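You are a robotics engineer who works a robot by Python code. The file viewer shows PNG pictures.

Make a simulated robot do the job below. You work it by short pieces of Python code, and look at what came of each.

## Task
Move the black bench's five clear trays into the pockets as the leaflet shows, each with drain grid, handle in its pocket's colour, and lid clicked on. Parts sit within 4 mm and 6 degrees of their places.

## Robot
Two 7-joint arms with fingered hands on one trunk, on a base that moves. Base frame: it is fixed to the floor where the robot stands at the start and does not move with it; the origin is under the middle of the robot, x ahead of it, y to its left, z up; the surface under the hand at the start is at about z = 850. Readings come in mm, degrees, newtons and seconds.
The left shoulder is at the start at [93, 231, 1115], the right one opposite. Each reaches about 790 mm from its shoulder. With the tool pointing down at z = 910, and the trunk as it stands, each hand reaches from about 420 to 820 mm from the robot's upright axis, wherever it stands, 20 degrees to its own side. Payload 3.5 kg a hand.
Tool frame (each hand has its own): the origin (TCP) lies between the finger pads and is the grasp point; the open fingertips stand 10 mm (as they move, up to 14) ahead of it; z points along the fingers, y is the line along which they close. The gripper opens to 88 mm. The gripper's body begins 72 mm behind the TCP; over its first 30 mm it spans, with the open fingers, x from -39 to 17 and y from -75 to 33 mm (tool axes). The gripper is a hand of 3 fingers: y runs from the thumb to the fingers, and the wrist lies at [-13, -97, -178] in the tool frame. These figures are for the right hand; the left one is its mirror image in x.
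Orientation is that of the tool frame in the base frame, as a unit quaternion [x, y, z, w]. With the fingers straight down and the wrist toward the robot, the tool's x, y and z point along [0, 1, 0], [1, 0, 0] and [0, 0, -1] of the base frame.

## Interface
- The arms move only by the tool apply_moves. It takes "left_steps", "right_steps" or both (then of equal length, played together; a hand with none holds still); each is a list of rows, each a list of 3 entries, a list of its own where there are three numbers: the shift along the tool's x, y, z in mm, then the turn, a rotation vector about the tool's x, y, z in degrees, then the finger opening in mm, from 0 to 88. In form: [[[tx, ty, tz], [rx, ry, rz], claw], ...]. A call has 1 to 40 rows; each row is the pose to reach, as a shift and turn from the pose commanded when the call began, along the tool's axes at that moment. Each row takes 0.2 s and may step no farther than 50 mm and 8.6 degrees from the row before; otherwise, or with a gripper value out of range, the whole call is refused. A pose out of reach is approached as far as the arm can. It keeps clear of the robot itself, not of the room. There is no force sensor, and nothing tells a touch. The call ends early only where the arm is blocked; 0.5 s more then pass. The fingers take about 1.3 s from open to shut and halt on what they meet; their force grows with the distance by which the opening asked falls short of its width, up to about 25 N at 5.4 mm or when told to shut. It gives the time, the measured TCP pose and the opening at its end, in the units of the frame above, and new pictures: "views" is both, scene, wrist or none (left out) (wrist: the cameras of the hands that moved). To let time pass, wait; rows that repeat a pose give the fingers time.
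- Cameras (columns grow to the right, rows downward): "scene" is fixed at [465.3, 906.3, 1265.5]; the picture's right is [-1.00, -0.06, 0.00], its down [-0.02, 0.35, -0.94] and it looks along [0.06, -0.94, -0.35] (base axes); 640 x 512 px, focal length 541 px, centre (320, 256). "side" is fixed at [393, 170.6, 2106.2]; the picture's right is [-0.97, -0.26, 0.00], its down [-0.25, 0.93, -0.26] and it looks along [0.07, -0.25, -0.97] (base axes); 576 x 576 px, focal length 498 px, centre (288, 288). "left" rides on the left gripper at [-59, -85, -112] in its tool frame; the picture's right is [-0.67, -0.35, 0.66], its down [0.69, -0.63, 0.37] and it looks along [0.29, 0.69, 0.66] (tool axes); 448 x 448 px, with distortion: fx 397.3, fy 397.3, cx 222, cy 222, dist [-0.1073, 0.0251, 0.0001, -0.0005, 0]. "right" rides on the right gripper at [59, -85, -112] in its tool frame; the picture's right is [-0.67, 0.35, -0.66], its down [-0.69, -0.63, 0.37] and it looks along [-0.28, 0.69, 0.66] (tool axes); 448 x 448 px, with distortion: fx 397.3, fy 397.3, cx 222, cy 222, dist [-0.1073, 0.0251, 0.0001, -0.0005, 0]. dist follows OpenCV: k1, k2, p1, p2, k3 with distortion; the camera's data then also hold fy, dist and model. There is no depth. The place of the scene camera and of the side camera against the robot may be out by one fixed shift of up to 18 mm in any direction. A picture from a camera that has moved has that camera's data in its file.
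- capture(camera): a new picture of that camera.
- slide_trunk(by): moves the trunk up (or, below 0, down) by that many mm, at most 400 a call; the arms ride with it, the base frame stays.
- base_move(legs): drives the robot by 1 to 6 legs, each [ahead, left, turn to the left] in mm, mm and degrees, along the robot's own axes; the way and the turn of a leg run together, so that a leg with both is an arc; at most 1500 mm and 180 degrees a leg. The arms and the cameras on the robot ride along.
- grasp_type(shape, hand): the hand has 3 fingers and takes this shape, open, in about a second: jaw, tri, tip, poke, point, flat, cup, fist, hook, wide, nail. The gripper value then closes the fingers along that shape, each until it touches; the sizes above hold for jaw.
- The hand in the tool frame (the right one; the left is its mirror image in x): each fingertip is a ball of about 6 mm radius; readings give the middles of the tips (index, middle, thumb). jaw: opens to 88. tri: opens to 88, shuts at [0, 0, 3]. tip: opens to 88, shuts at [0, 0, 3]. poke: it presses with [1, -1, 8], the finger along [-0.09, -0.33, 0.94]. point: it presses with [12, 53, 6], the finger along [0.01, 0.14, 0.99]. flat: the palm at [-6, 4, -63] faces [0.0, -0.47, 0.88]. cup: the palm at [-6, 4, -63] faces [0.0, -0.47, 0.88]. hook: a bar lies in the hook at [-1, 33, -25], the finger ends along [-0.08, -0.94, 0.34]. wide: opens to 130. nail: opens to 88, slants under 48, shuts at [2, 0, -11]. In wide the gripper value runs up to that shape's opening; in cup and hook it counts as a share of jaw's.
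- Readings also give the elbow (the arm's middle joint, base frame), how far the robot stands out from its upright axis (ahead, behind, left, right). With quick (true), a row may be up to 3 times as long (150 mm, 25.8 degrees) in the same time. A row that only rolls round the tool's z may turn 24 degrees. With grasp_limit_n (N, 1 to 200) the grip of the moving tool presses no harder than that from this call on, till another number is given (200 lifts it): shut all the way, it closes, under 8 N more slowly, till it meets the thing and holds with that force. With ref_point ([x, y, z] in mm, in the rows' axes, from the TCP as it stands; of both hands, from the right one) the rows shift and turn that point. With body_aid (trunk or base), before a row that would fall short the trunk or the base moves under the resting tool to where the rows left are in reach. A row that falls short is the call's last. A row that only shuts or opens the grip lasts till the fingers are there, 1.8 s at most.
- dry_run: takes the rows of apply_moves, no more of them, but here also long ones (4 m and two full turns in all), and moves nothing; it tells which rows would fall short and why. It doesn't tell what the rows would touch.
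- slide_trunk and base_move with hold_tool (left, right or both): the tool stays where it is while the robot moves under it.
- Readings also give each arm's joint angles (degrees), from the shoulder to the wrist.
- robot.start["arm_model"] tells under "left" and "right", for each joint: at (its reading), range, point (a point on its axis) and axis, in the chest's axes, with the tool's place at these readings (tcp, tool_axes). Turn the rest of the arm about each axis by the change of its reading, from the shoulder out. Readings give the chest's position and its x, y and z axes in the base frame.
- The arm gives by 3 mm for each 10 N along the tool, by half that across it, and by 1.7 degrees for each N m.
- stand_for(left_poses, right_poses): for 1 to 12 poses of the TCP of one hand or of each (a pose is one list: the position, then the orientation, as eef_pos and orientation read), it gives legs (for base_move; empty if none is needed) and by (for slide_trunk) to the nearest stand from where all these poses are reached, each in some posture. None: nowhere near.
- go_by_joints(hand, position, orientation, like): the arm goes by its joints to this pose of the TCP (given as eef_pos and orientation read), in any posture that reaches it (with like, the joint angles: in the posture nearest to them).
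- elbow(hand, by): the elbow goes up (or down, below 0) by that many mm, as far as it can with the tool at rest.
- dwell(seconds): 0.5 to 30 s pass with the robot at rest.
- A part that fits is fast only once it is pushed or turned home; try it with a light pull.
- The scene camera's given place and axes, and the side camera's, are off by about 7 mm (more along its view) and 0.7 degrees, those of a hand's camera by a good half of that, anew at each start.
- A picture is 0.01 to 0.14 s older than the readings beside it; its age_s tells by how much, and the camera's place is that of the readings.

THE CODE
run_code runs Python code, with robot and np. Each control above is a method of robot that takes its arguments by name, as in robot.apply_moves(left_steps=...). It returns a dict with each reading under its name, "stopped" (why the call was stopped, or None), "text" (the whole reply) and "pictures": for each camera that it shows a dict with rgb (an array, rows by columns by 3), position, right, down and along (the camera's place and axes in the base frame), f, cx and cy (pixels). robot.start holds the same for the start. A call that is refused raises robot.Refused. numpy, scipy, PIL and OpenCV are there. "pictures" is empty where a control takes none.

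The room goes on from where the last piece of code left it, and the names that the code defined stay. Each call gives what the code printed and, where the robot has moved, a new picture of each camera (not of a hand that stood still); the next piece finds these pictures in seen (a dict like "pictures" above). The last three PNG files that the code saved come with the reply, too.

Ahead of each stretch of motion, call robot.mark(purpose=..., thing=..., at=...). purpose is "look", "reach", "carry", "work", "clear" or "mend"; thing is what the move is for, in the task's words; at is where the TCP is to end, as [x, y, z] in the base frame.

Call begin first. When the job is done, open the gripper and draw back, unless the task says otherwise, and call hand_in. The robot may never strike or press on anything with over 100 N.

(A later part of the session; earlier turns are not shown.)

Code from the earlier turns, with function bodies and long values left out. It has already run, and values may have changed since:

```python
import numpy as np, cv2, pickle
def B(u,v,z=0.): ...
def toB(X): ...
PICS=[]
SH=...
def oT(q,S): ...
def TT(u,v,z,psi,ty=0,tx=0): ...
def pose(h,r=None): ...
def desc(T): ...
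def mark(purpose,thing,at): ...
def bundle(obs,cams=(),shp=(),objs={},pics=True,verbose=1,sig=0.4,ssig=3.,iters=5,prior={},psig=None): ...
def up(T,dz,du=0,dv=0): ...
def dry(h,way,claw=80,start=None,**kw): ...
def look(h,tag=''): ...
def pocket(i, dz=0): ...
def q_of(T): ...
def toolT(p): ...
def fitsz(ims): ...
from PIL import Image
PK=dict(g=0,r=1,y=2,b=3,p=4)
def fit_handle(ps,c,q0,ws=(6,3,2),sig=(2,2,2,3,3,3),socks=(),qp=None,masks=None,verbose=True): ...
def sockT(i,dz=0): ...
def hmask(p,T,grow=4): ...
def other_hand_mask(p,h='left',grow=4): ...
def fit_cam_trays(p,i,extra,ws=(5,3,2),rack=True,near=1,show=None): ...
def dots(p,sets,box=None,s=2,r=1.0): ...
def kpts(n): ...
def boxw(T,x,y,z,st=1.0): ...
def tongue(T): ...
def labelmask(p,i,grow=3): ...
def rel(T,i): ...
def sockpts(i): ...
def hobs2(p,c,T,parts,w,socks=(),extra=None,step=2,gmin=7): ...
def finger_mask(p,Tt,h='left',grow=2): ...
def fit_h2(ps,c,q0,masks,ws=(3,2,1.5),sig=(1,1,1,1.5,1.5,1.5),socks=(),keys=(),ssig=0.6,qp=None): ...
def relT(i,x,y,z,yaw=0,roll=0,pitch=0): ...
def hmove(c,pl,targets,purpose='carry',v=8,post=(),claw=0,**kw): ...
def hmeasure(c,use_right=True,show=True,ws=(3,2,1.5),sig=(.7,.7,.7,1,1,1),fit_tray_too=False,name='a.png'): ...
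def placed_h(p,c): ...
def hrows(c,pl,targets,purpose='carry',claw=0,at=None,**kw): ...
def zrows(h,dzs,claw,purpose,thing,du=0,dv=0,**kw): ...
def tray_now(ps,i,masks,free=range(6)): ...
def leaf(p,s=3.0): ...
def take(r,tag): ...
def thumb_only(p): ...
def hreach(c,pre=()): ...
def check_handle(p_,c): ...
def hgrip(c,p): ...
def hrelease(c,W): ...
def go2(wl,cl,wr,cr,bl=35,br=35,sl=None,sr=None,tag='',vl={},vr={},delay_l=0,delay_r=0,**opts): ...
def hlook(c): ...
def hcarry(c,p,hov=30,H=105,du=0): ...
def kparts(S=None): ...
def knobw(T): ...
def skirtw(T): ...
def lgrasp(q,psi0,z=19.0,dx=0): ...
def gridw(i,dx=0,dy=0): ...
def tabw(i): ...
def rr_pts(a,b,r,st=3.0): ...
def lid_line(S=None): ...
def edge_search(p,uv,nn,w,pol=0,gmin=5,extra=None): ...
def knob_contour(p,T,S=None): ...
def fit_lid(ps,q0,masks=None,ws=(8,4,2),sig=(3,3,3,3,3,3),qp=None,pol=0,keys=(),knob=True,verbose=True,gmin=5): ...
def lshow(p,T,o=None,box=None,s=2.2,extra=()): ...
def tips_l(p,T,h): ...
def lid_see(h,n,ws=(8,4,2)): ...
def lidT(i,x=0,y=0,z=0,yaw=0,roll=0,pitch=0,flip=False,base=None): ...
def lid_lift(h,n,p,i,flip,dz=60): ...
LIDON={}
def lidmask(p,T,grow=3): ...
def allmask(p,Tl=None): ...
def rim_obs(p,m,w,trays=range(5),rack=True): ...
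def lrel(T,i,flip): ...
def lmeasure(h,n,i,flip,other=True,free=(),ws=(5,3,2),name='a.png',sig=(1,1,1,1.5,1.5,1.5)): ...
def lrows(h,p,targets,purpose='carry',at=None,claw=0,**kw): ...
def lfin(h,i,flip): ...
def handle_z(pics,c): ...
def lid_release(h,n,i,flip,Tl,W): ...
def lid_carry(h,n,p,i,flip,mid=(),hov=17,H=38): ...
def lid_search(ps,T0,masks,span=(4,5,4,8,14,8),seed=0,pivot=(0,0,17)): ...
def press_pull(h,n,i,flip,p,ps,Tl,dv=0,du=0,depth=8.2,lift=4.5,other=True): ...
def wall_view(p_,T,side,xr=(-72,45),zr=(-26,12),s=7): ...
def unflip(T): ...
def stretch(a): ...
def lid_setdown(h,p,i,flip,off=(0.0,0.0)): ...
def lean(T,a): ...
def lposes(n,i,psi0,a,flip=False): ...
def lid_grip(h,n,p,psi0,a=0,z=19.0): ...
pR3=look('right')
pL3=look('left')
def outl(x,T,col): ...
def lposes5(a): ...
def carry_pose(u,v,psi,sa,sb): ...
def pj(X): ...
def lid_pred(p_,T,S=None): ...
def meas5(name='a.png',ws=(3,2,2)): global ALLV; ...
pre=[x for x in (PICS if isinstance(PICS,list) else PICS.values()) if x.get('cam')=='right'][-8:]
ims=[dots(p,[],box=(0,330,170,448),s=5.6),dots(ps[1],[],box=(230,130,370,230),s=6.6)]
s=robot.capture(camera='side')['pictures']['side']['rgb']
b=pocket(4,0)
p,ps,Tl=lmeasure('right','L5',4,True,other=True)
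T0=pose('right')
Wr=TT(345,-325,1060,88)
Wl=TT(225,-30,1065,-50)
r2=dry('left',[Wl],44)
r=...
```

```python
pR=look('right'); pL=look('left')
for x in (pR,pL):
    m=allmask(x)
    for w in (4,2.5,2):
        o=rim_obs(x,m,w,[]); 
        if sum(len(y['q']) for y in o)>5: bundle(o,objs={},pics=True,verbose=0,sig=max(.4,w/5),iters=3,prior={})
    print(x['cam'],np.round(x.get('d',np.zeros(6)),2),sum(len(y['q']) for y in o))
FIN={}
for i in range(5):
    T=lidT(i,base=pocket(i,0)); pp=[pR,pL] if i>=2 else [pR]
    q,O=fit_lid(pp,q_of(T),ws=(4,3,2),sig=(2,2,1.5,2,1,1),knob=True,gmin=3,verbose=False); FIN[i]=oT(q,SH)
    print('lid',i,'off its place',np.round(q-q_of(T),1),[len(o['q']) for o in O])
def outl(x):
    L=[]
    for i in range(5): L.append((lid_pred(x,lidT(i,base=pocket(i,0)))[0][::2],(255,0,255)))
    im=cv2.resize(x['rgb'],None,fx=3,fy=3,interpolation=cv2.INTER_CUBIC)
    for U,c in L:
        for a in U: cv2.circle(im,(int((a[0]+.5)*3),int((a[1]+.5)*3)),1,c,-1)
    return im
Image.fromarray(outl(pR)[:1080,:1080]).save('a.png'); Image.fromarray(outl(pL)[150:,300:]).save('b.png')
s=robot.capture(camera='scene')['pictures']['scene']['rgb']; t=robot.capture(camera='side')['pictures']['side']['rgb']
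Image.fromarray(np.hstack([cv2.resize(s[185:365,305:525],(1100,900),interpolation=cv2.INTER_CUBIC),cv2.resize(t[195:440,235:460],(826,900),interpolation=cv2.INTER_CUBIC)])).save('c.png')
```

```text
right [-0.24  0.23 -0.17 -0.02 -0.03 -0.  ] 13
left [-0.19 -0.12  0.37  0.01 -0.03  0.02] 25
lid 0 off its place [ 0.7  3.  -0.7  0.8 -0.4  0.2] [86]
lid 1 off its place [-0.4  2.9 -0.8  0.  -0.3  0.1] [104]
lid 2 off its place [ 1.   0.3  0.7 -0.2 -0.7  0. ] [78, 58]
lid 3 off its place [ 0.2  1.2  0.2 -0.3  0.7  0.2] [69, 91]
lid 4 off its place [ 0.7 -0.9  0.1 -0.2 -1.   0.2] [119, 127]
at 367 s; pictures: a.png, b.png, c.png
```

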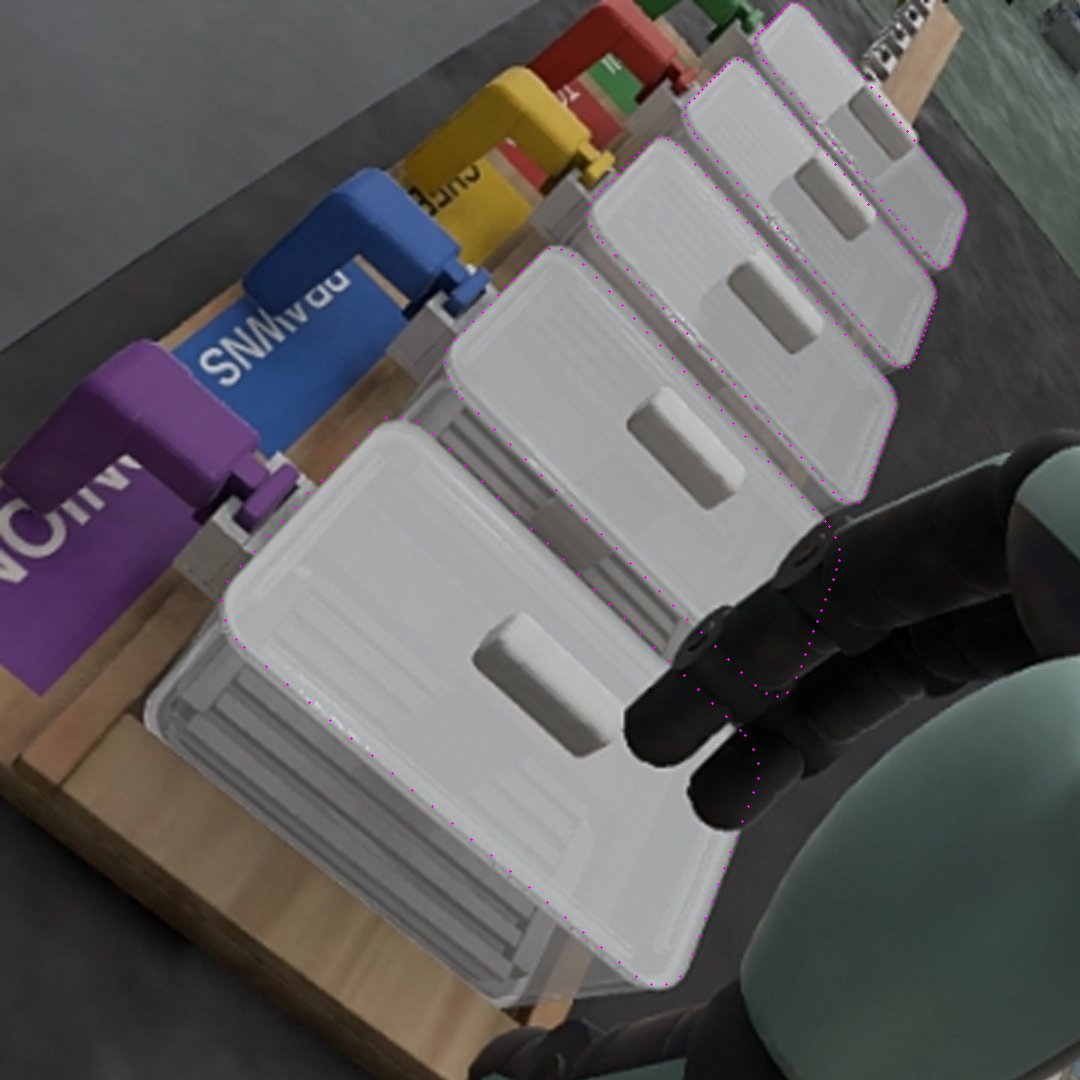

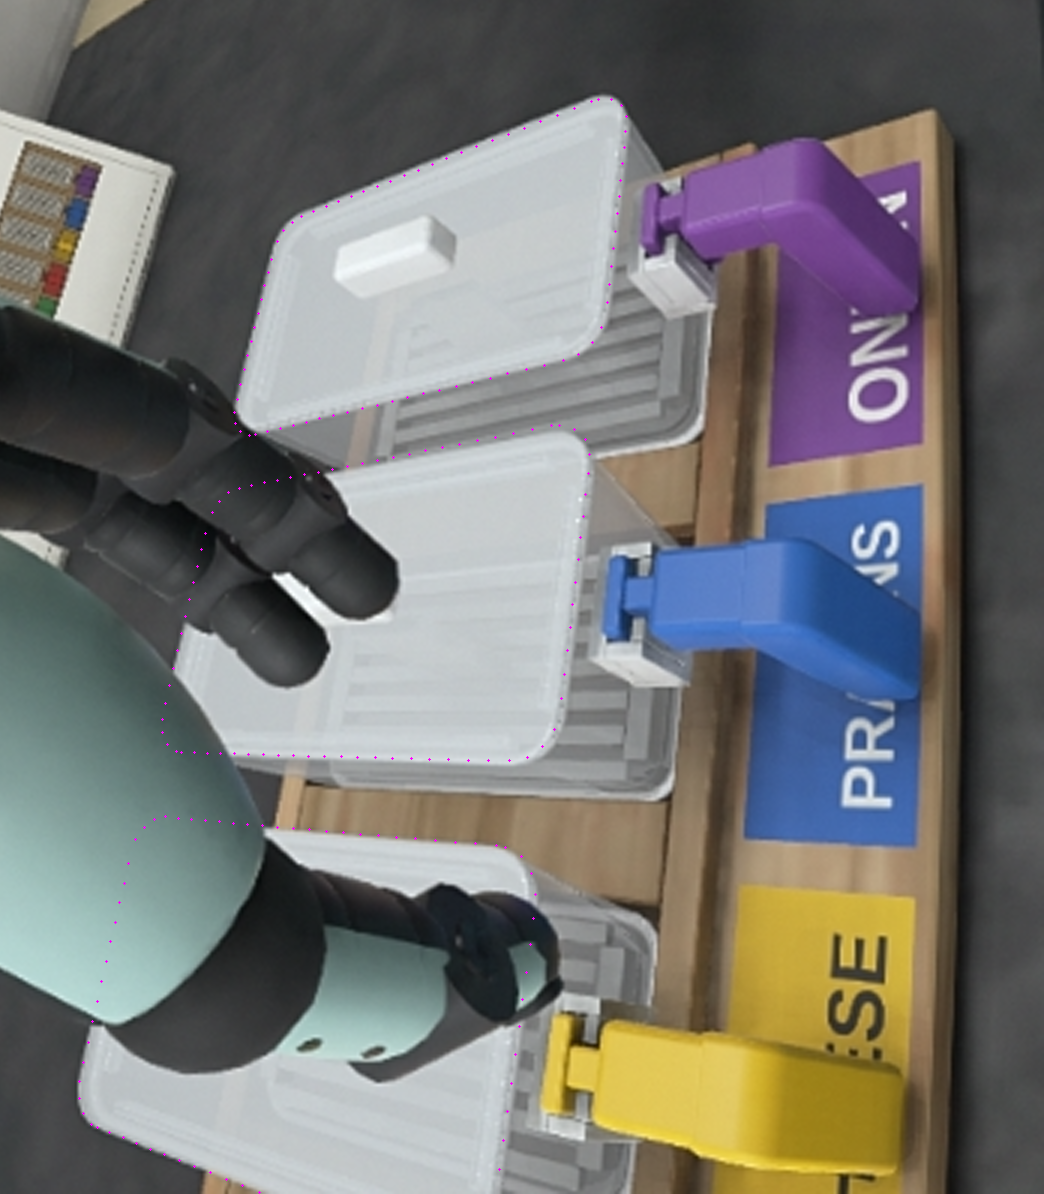

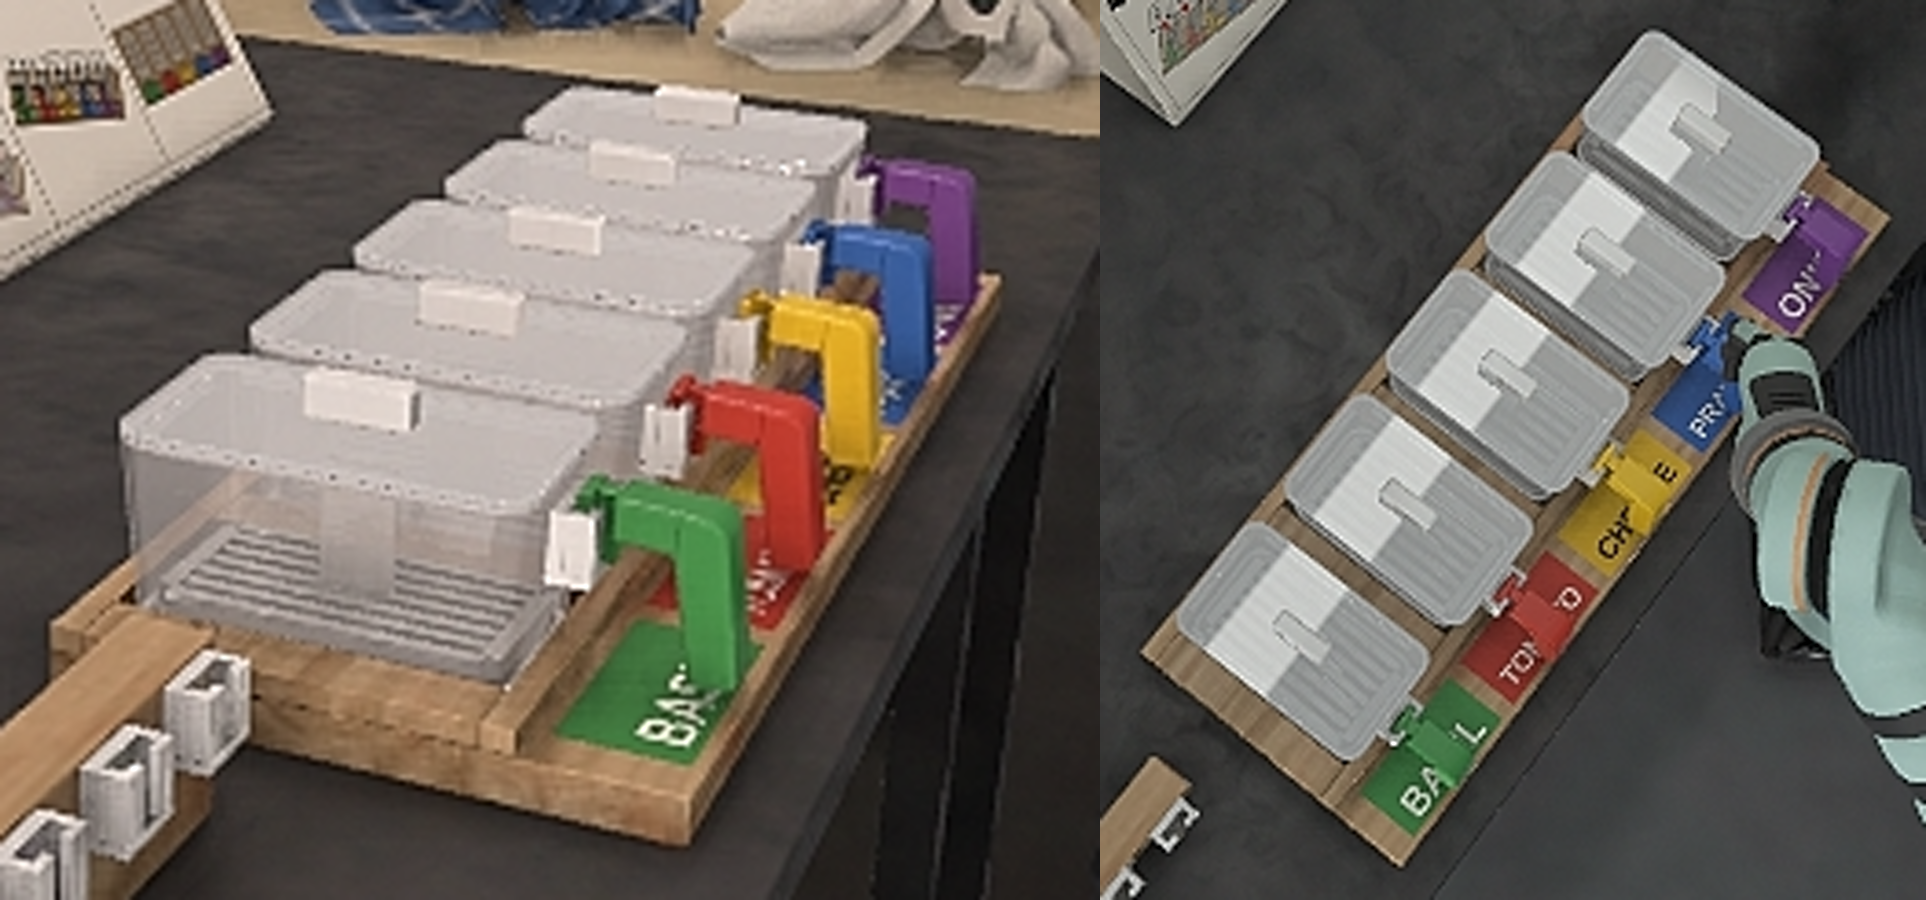

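```python
T=lidT(0,base=pocket(0,0)); q,O=fit_lid([pL3,pR3],q_of(T),ws=(4,3,2),sig=(2,2,1.5,2,1,1),knob=True,gmin=3,verbose=False); print('green lid after release',np.round(q-q_of(T),1),[len(o['q']) for o in O])
# side camera: the five lids against each other
pc=robot.capture(camera='side')['pictures']['side']; g=pc['rgb'].astype(np.float32).mean(2)
def patch(i,du=0,dv=0):
    P=toB(pocket(i,0)[:3,3]); uu,vv=np.meshgrid(np.arange(-26,26,.5),np.arange(-11,11,.5))
    X=np.array([B(P[0]+du+a,P[1]+dv+b,955) for a,b in zip(uu.ravel(),vv.ravel())]); d=X-np.asarray(pc['position'])
    uv=np.c_[d@np.asarray(pc['right']),d@np.asarray(pc['down'])]/(d@np.asarray(pc['along']))[:,None]*pc['f']+[pc['cx'],pc['cy']]
    return uv,uu.shape
allp=[x for x in PICS if x.get('cam')=='side'] if isinstance(PICS,list) else []
print(len(allp),[x.get('tag') for x in allp[-14:]])
for i,c in ((4,'p'),(3,'b'),(2,'y'),(1,'r')):
    pp=[pR,pL] if i>=2 else [pR]; T=relT(i,0.3,0,0,pitch=-2)
    q,O,_=fit_h2(pp,c,q_of(T),[np.any([lidmask(x,LIDON[j]) for j in range(5)],0) for x in pp],ws=(5,3,2),sig=(1,1,1.5,2,1,2),socks=[]); print(c,'seat',np.round(rel(oT(q,SH),i),1))
T=relT(0,0.3,0,0,pitch=-2); q,O,_=fit_h2([pR3,pL3],'g',q_of(T),[lidmask(x,LIDON[0]) for x in (pR3,pL3)],ws=(5,3,2),sig=(1,1,1.5,2,1,2),socks=[]); print('g seat',np.round(rel(oT(q,SH),0),1))
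Image.fromarray(fitsz([dots(pR,[],box=(330,325,448,448),s=7),dots(pL,[],box=(0,55,165,170),s=7)])).save('a.png')
```

```text
green lid after release [ 0.7  0.8  0.8  0.7 -0.2  0.1] [137, 75]
11 ['start', 'S1', 'S1 high', '', '', 'S3', '', 'S4', 'S5', '', 'check yellow']
handle [ 278.08 -214.68   57.6     0.02    0.7    -1.02] sd [0.1  0.3  0.19 0.46 0.43 0.31] n [168, 95] med 0.43 {}
p seat [ 0.9  0.1  0.  -0.4  0.7 -1. ]
handle [ 277.94 -101.46   57.79    0.18    0.16   -1.2 ] sd [0.08 0.29 0.16 0.43 0.32 0.28] n [163, 117] med 0.37 {}
b seat [-0.3  3.   0.2 -0.1  0.2 -1.2]
handle [279.31   6.9   57.69  -0.13   1.05  -1.48] sd [0.11 0.31 0.24 0.41 0.35 0.34] n [97, 134] med 0.37 {}
y seat [ 0.   0.6  0.1  0.3  1.  -1.5]
handle [278.65 115.91  57.9    0.36   0.22  -1.78] sd [0.28 1.   0.61 1.87 0.96 0.91] n [67] med 0.38 {}
r seat [-0.4  0.2  0.3  0.6  0.2 -1.8]
handle [279.21 225.08  58.27   1.01  -0.11  -1.44] sd [0.09 0.3  0.15 0.49 0.38 0.27] n [170, 43] med 0.4 {}
g seat [-1.2  0.6  0.7  0.5 -0.1 -1.4]
at 367 s; pictures: a.png
```

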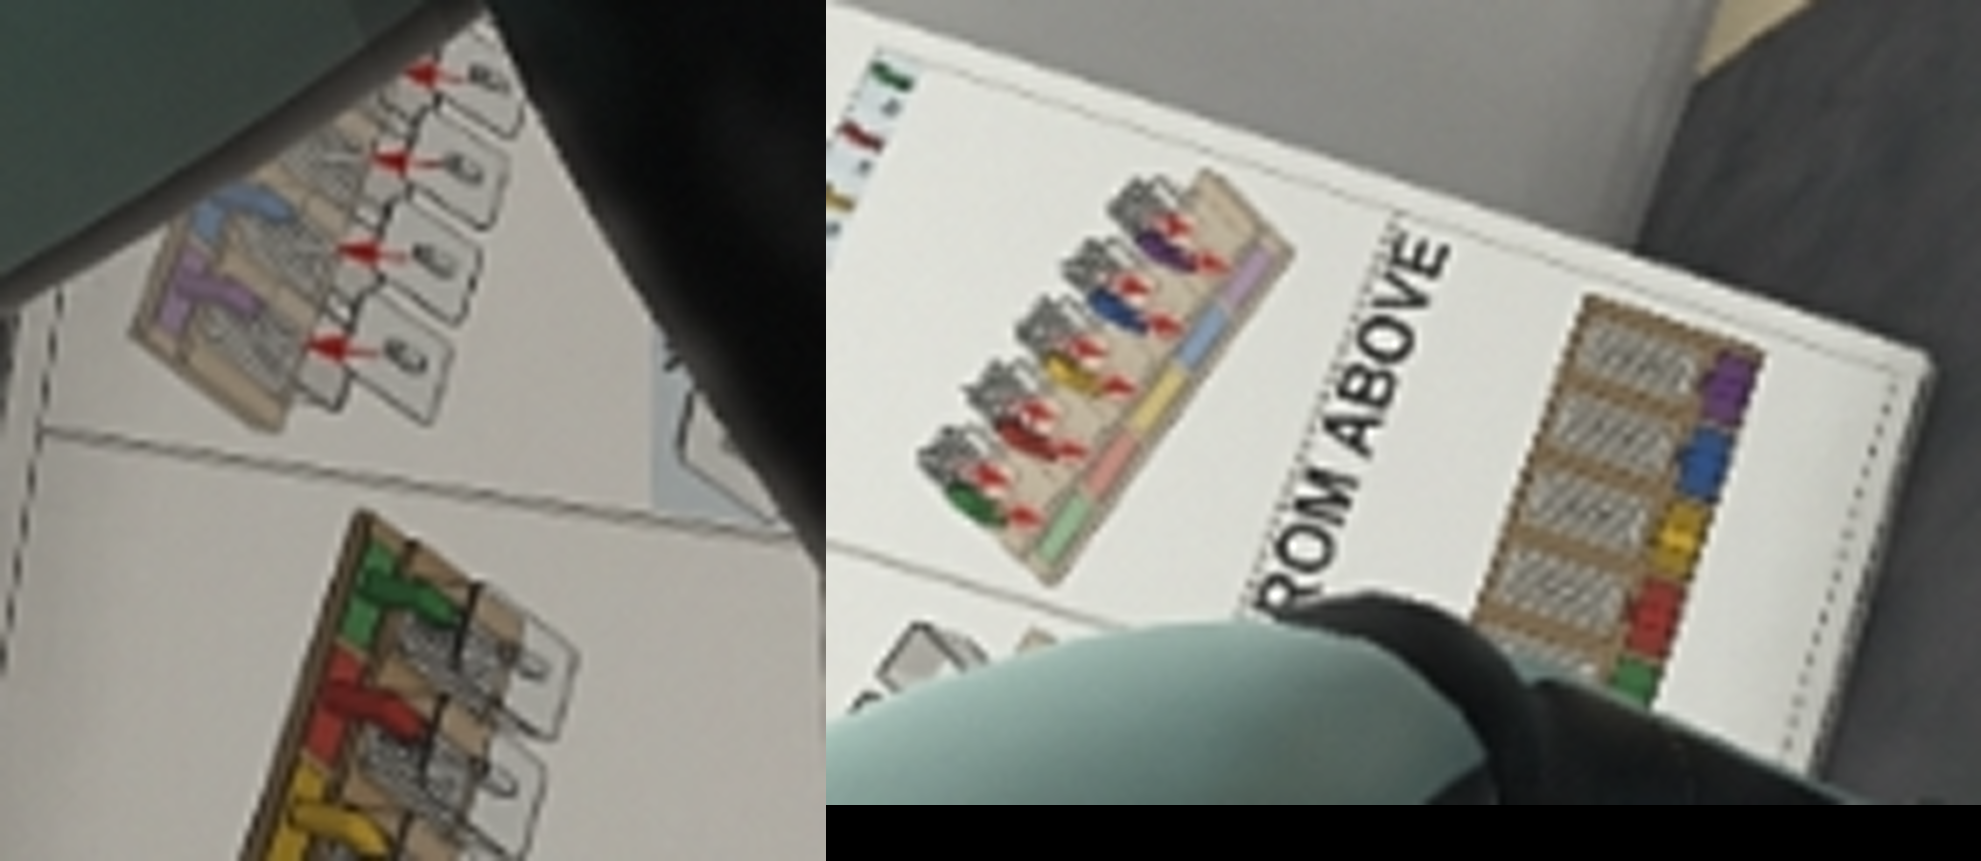

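```python
tags=[]; 
for x in PICS:
    t=x.get('tag')
    if t and (not tags or tags[-1]!=t): tags.append(t)
print(tags)
a=robot.start['pictures']['side']['rgb']; b=robot.capture(camera='side')['pictures']['side']['rgb']
Image.fromarray(np.hstack([a,b])).resize((1920,960),Image.LANCZOS).save('a.png')
a=robot.start['pictures']['scene']['rgb']; b=robot.capture(camera='scene')['pictures']['scene']['rgb']
Image.fromarray(np.hstack([a,b])).resize((1920,768),Image.LANCZOS).save('b.png')
```

```text
['start', 'S1', 'S1 high', 'hover T2', 'grip T2', 'T2 over pocket', 'T2 at rails', 'T2 released', 'hover T1', 'grip T1', 'T1 over pocket', 'T1 seated', 'hover T3', 'grip T3', 'T3 over pocket', 'T3 seated', 'T3 seated 2', 'clear of P1', 'S3', 'hover T5', 'grip T5', 'T5 over pocket', 'T5h at rails', 'T5h seated', 'clear of P3', 'right pre T4', 'hover T4', 'grip T4', 'grip T4 b', 'T4 over pocket', 'T4h at rails', 'T4h seated', 'hover G4', 'grip G4', 'G4 over tray', 'G4 down', 'G4 released', 'clear of P4', 'S4', 'hover G1', 'grip G1', 'G1h over tray', 'G1 aligned', 'G1 lighter', 'G1 aligned', 'G1h down', 'hover G2', 'grip G2', 'G2h over tray', 'G2h down', 'hover G3', 'grip G3', 'G3h over tray', 'G3h down', 'clear of P2', 'S5', 'hover G5', 'grip G5', 'G5h over tray', 'G5h down', 'right parked', 'over yellow', 'yellow gripped', 'y over socket', 'y move', 'y measure', 'y carry', 'y measure', 'y work', 'y measure', 'yellow handle work', 'y measure', 'yellow handle work', 'y measure', 'steady', 'firm press', 'yellow handle work', 'yellow released', 'over r', 'r gripped', 'check yellow', 'r over socket', 'r measure', 'r carry', 'r measure', 'r carry', 'r measure', 'r work', 'r measure', 'over raised yellow', 'y regripped', 'y measure', 'y mend', 'y measure', 'over g', 'g gripped', 'g over socket',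 'g measure', 'g carry', 'g measure', 'g carry', 'g measure', 'g work', 'g measure', 'over p', 'p gripped', 'p over socket', 'p measure', 'p carry', 'p measure', 'p carry', 'p measure', 'p work', 'p measure', 'over b', 'b gripped', 'b over socket', 'b measure', 'b carry', 'b measure', 'b carry', 'b measure', 'b work', 'b measure', 'over L4', 'L4 gripped', 'L4 lifted', 'L4 over tray', 'lid carry', 'lid work', 'over L2', 'L2 gripped', 'L2 over tray', 'lid carry', 'press+pull', 'lid work', 'L1 hover', 'L1 gripped', 'L1 lifted', 'L1 over tray', 'lid carry', 'press+pull', 'lid work', 'L3 hover', 'L3 gripped', 'L3 lifted', 'L3 over tray', 'lid carry', 'press+pull', 'lid work', 'L5 hover', 'L5 gripped', 'L5 over tray', 'lid carry', 'press+pull', 'lid work', 'final']
at 367 s; pictures: a.png, b.png
```

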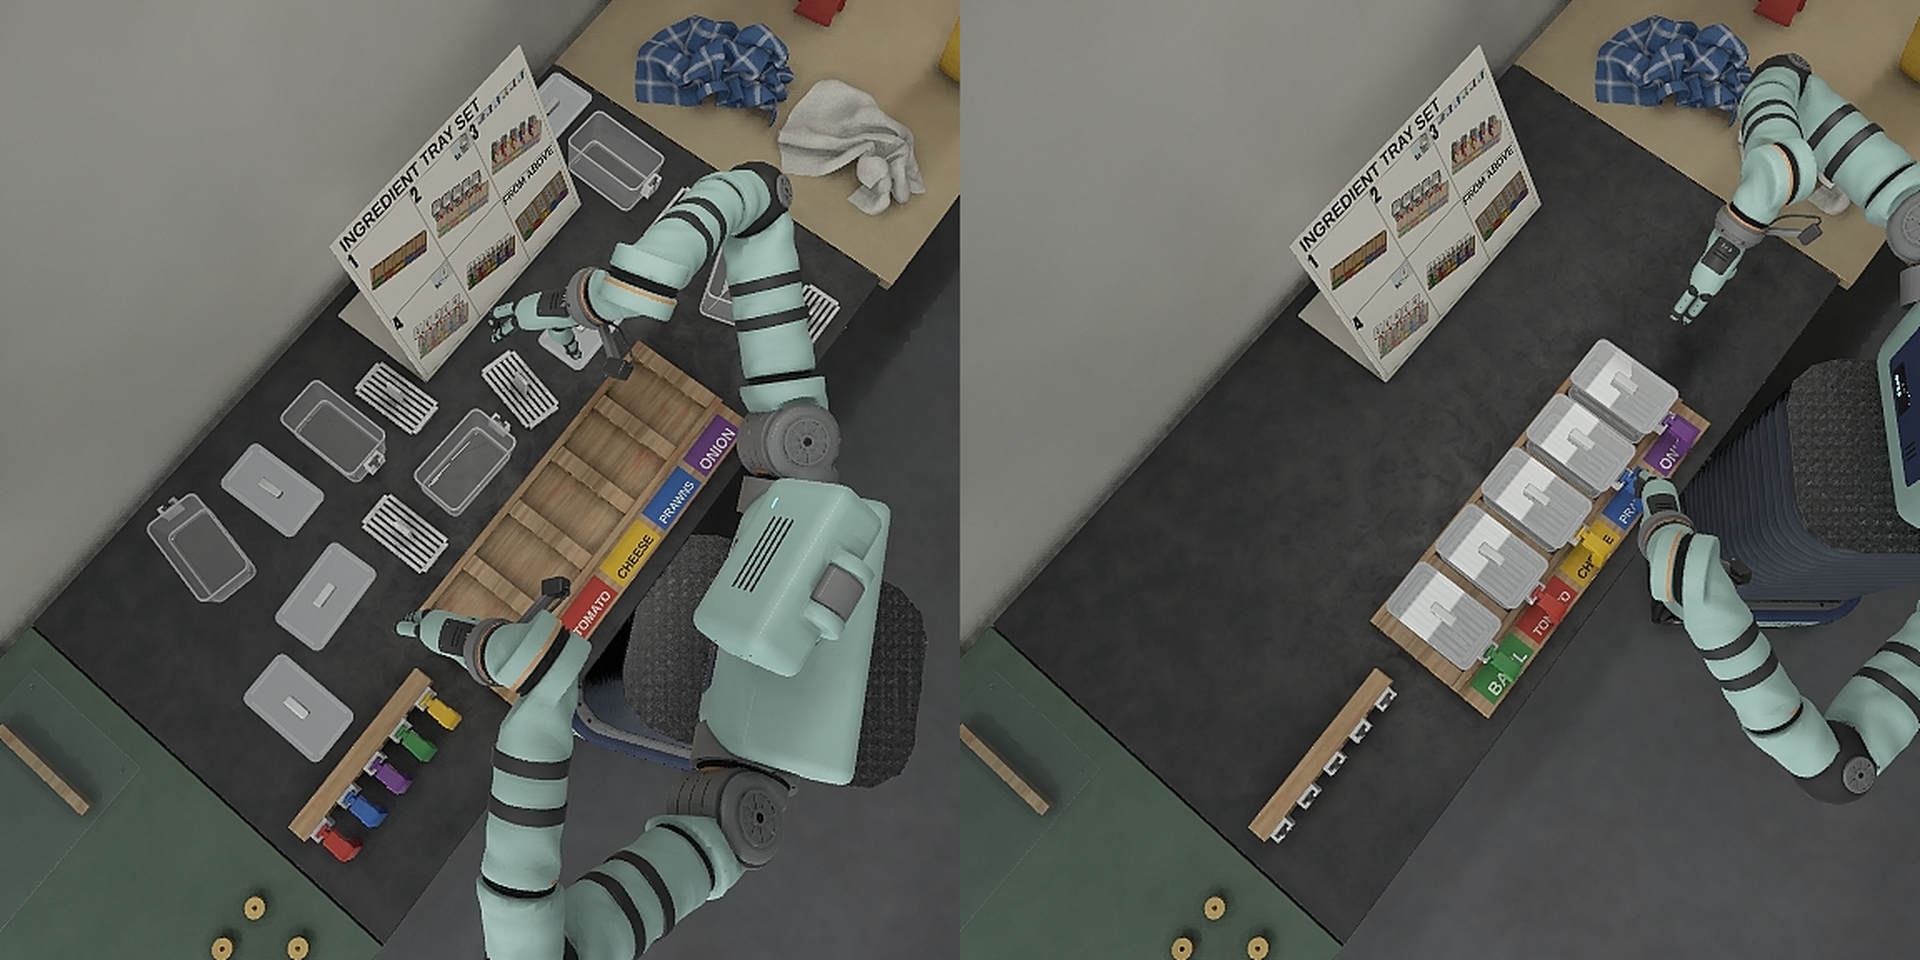

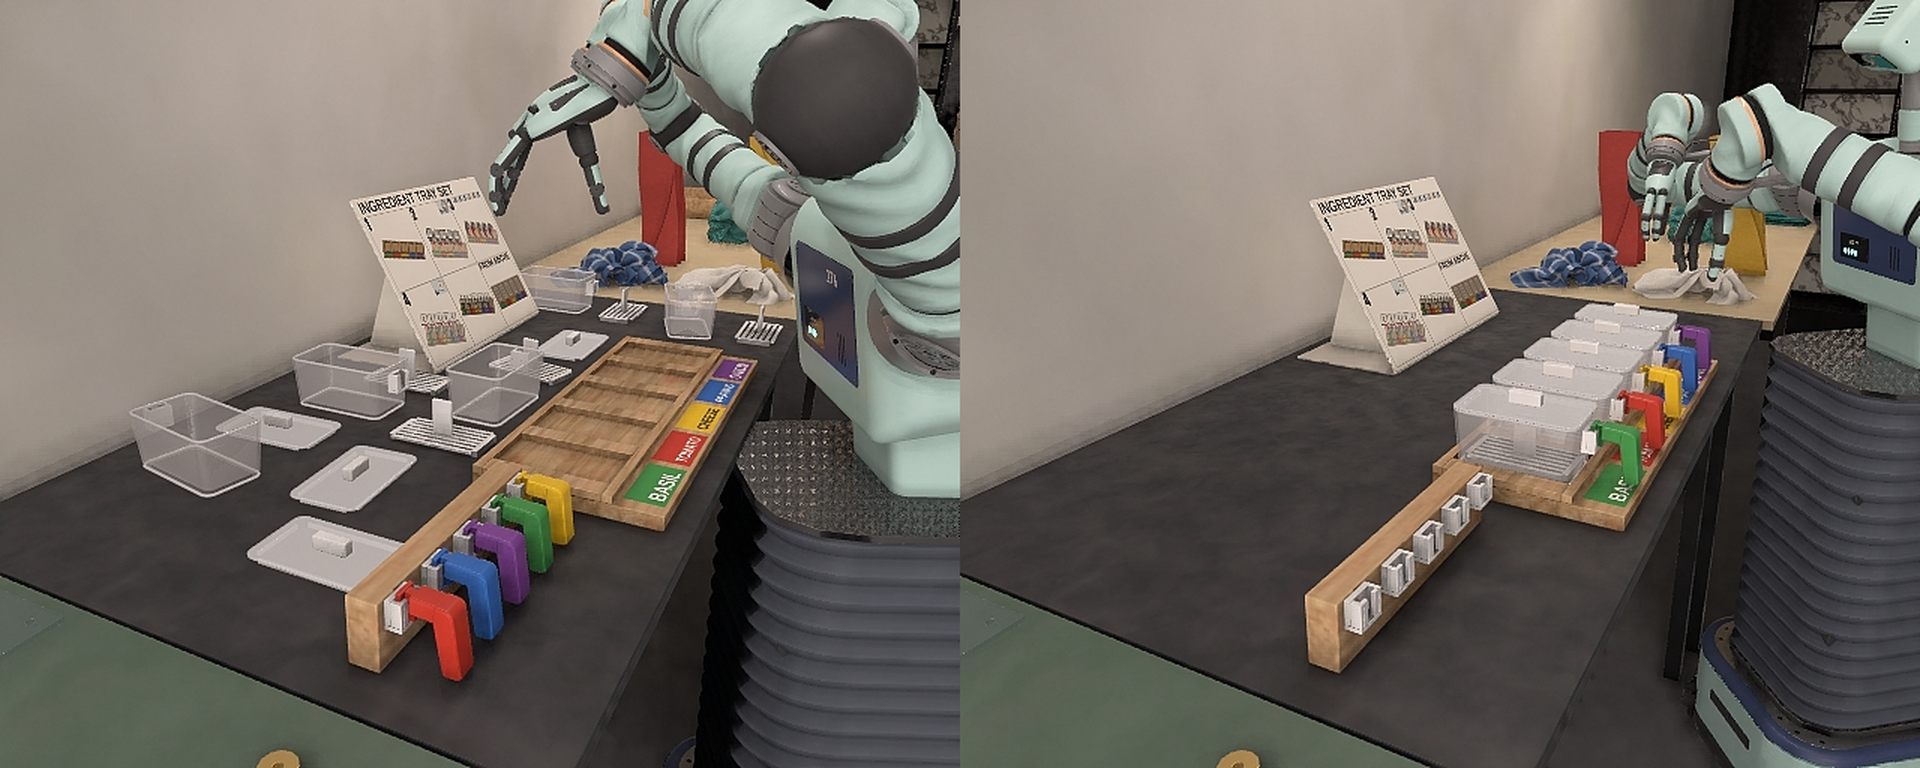

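Request:
hand_in()

```text
Handed in.
```

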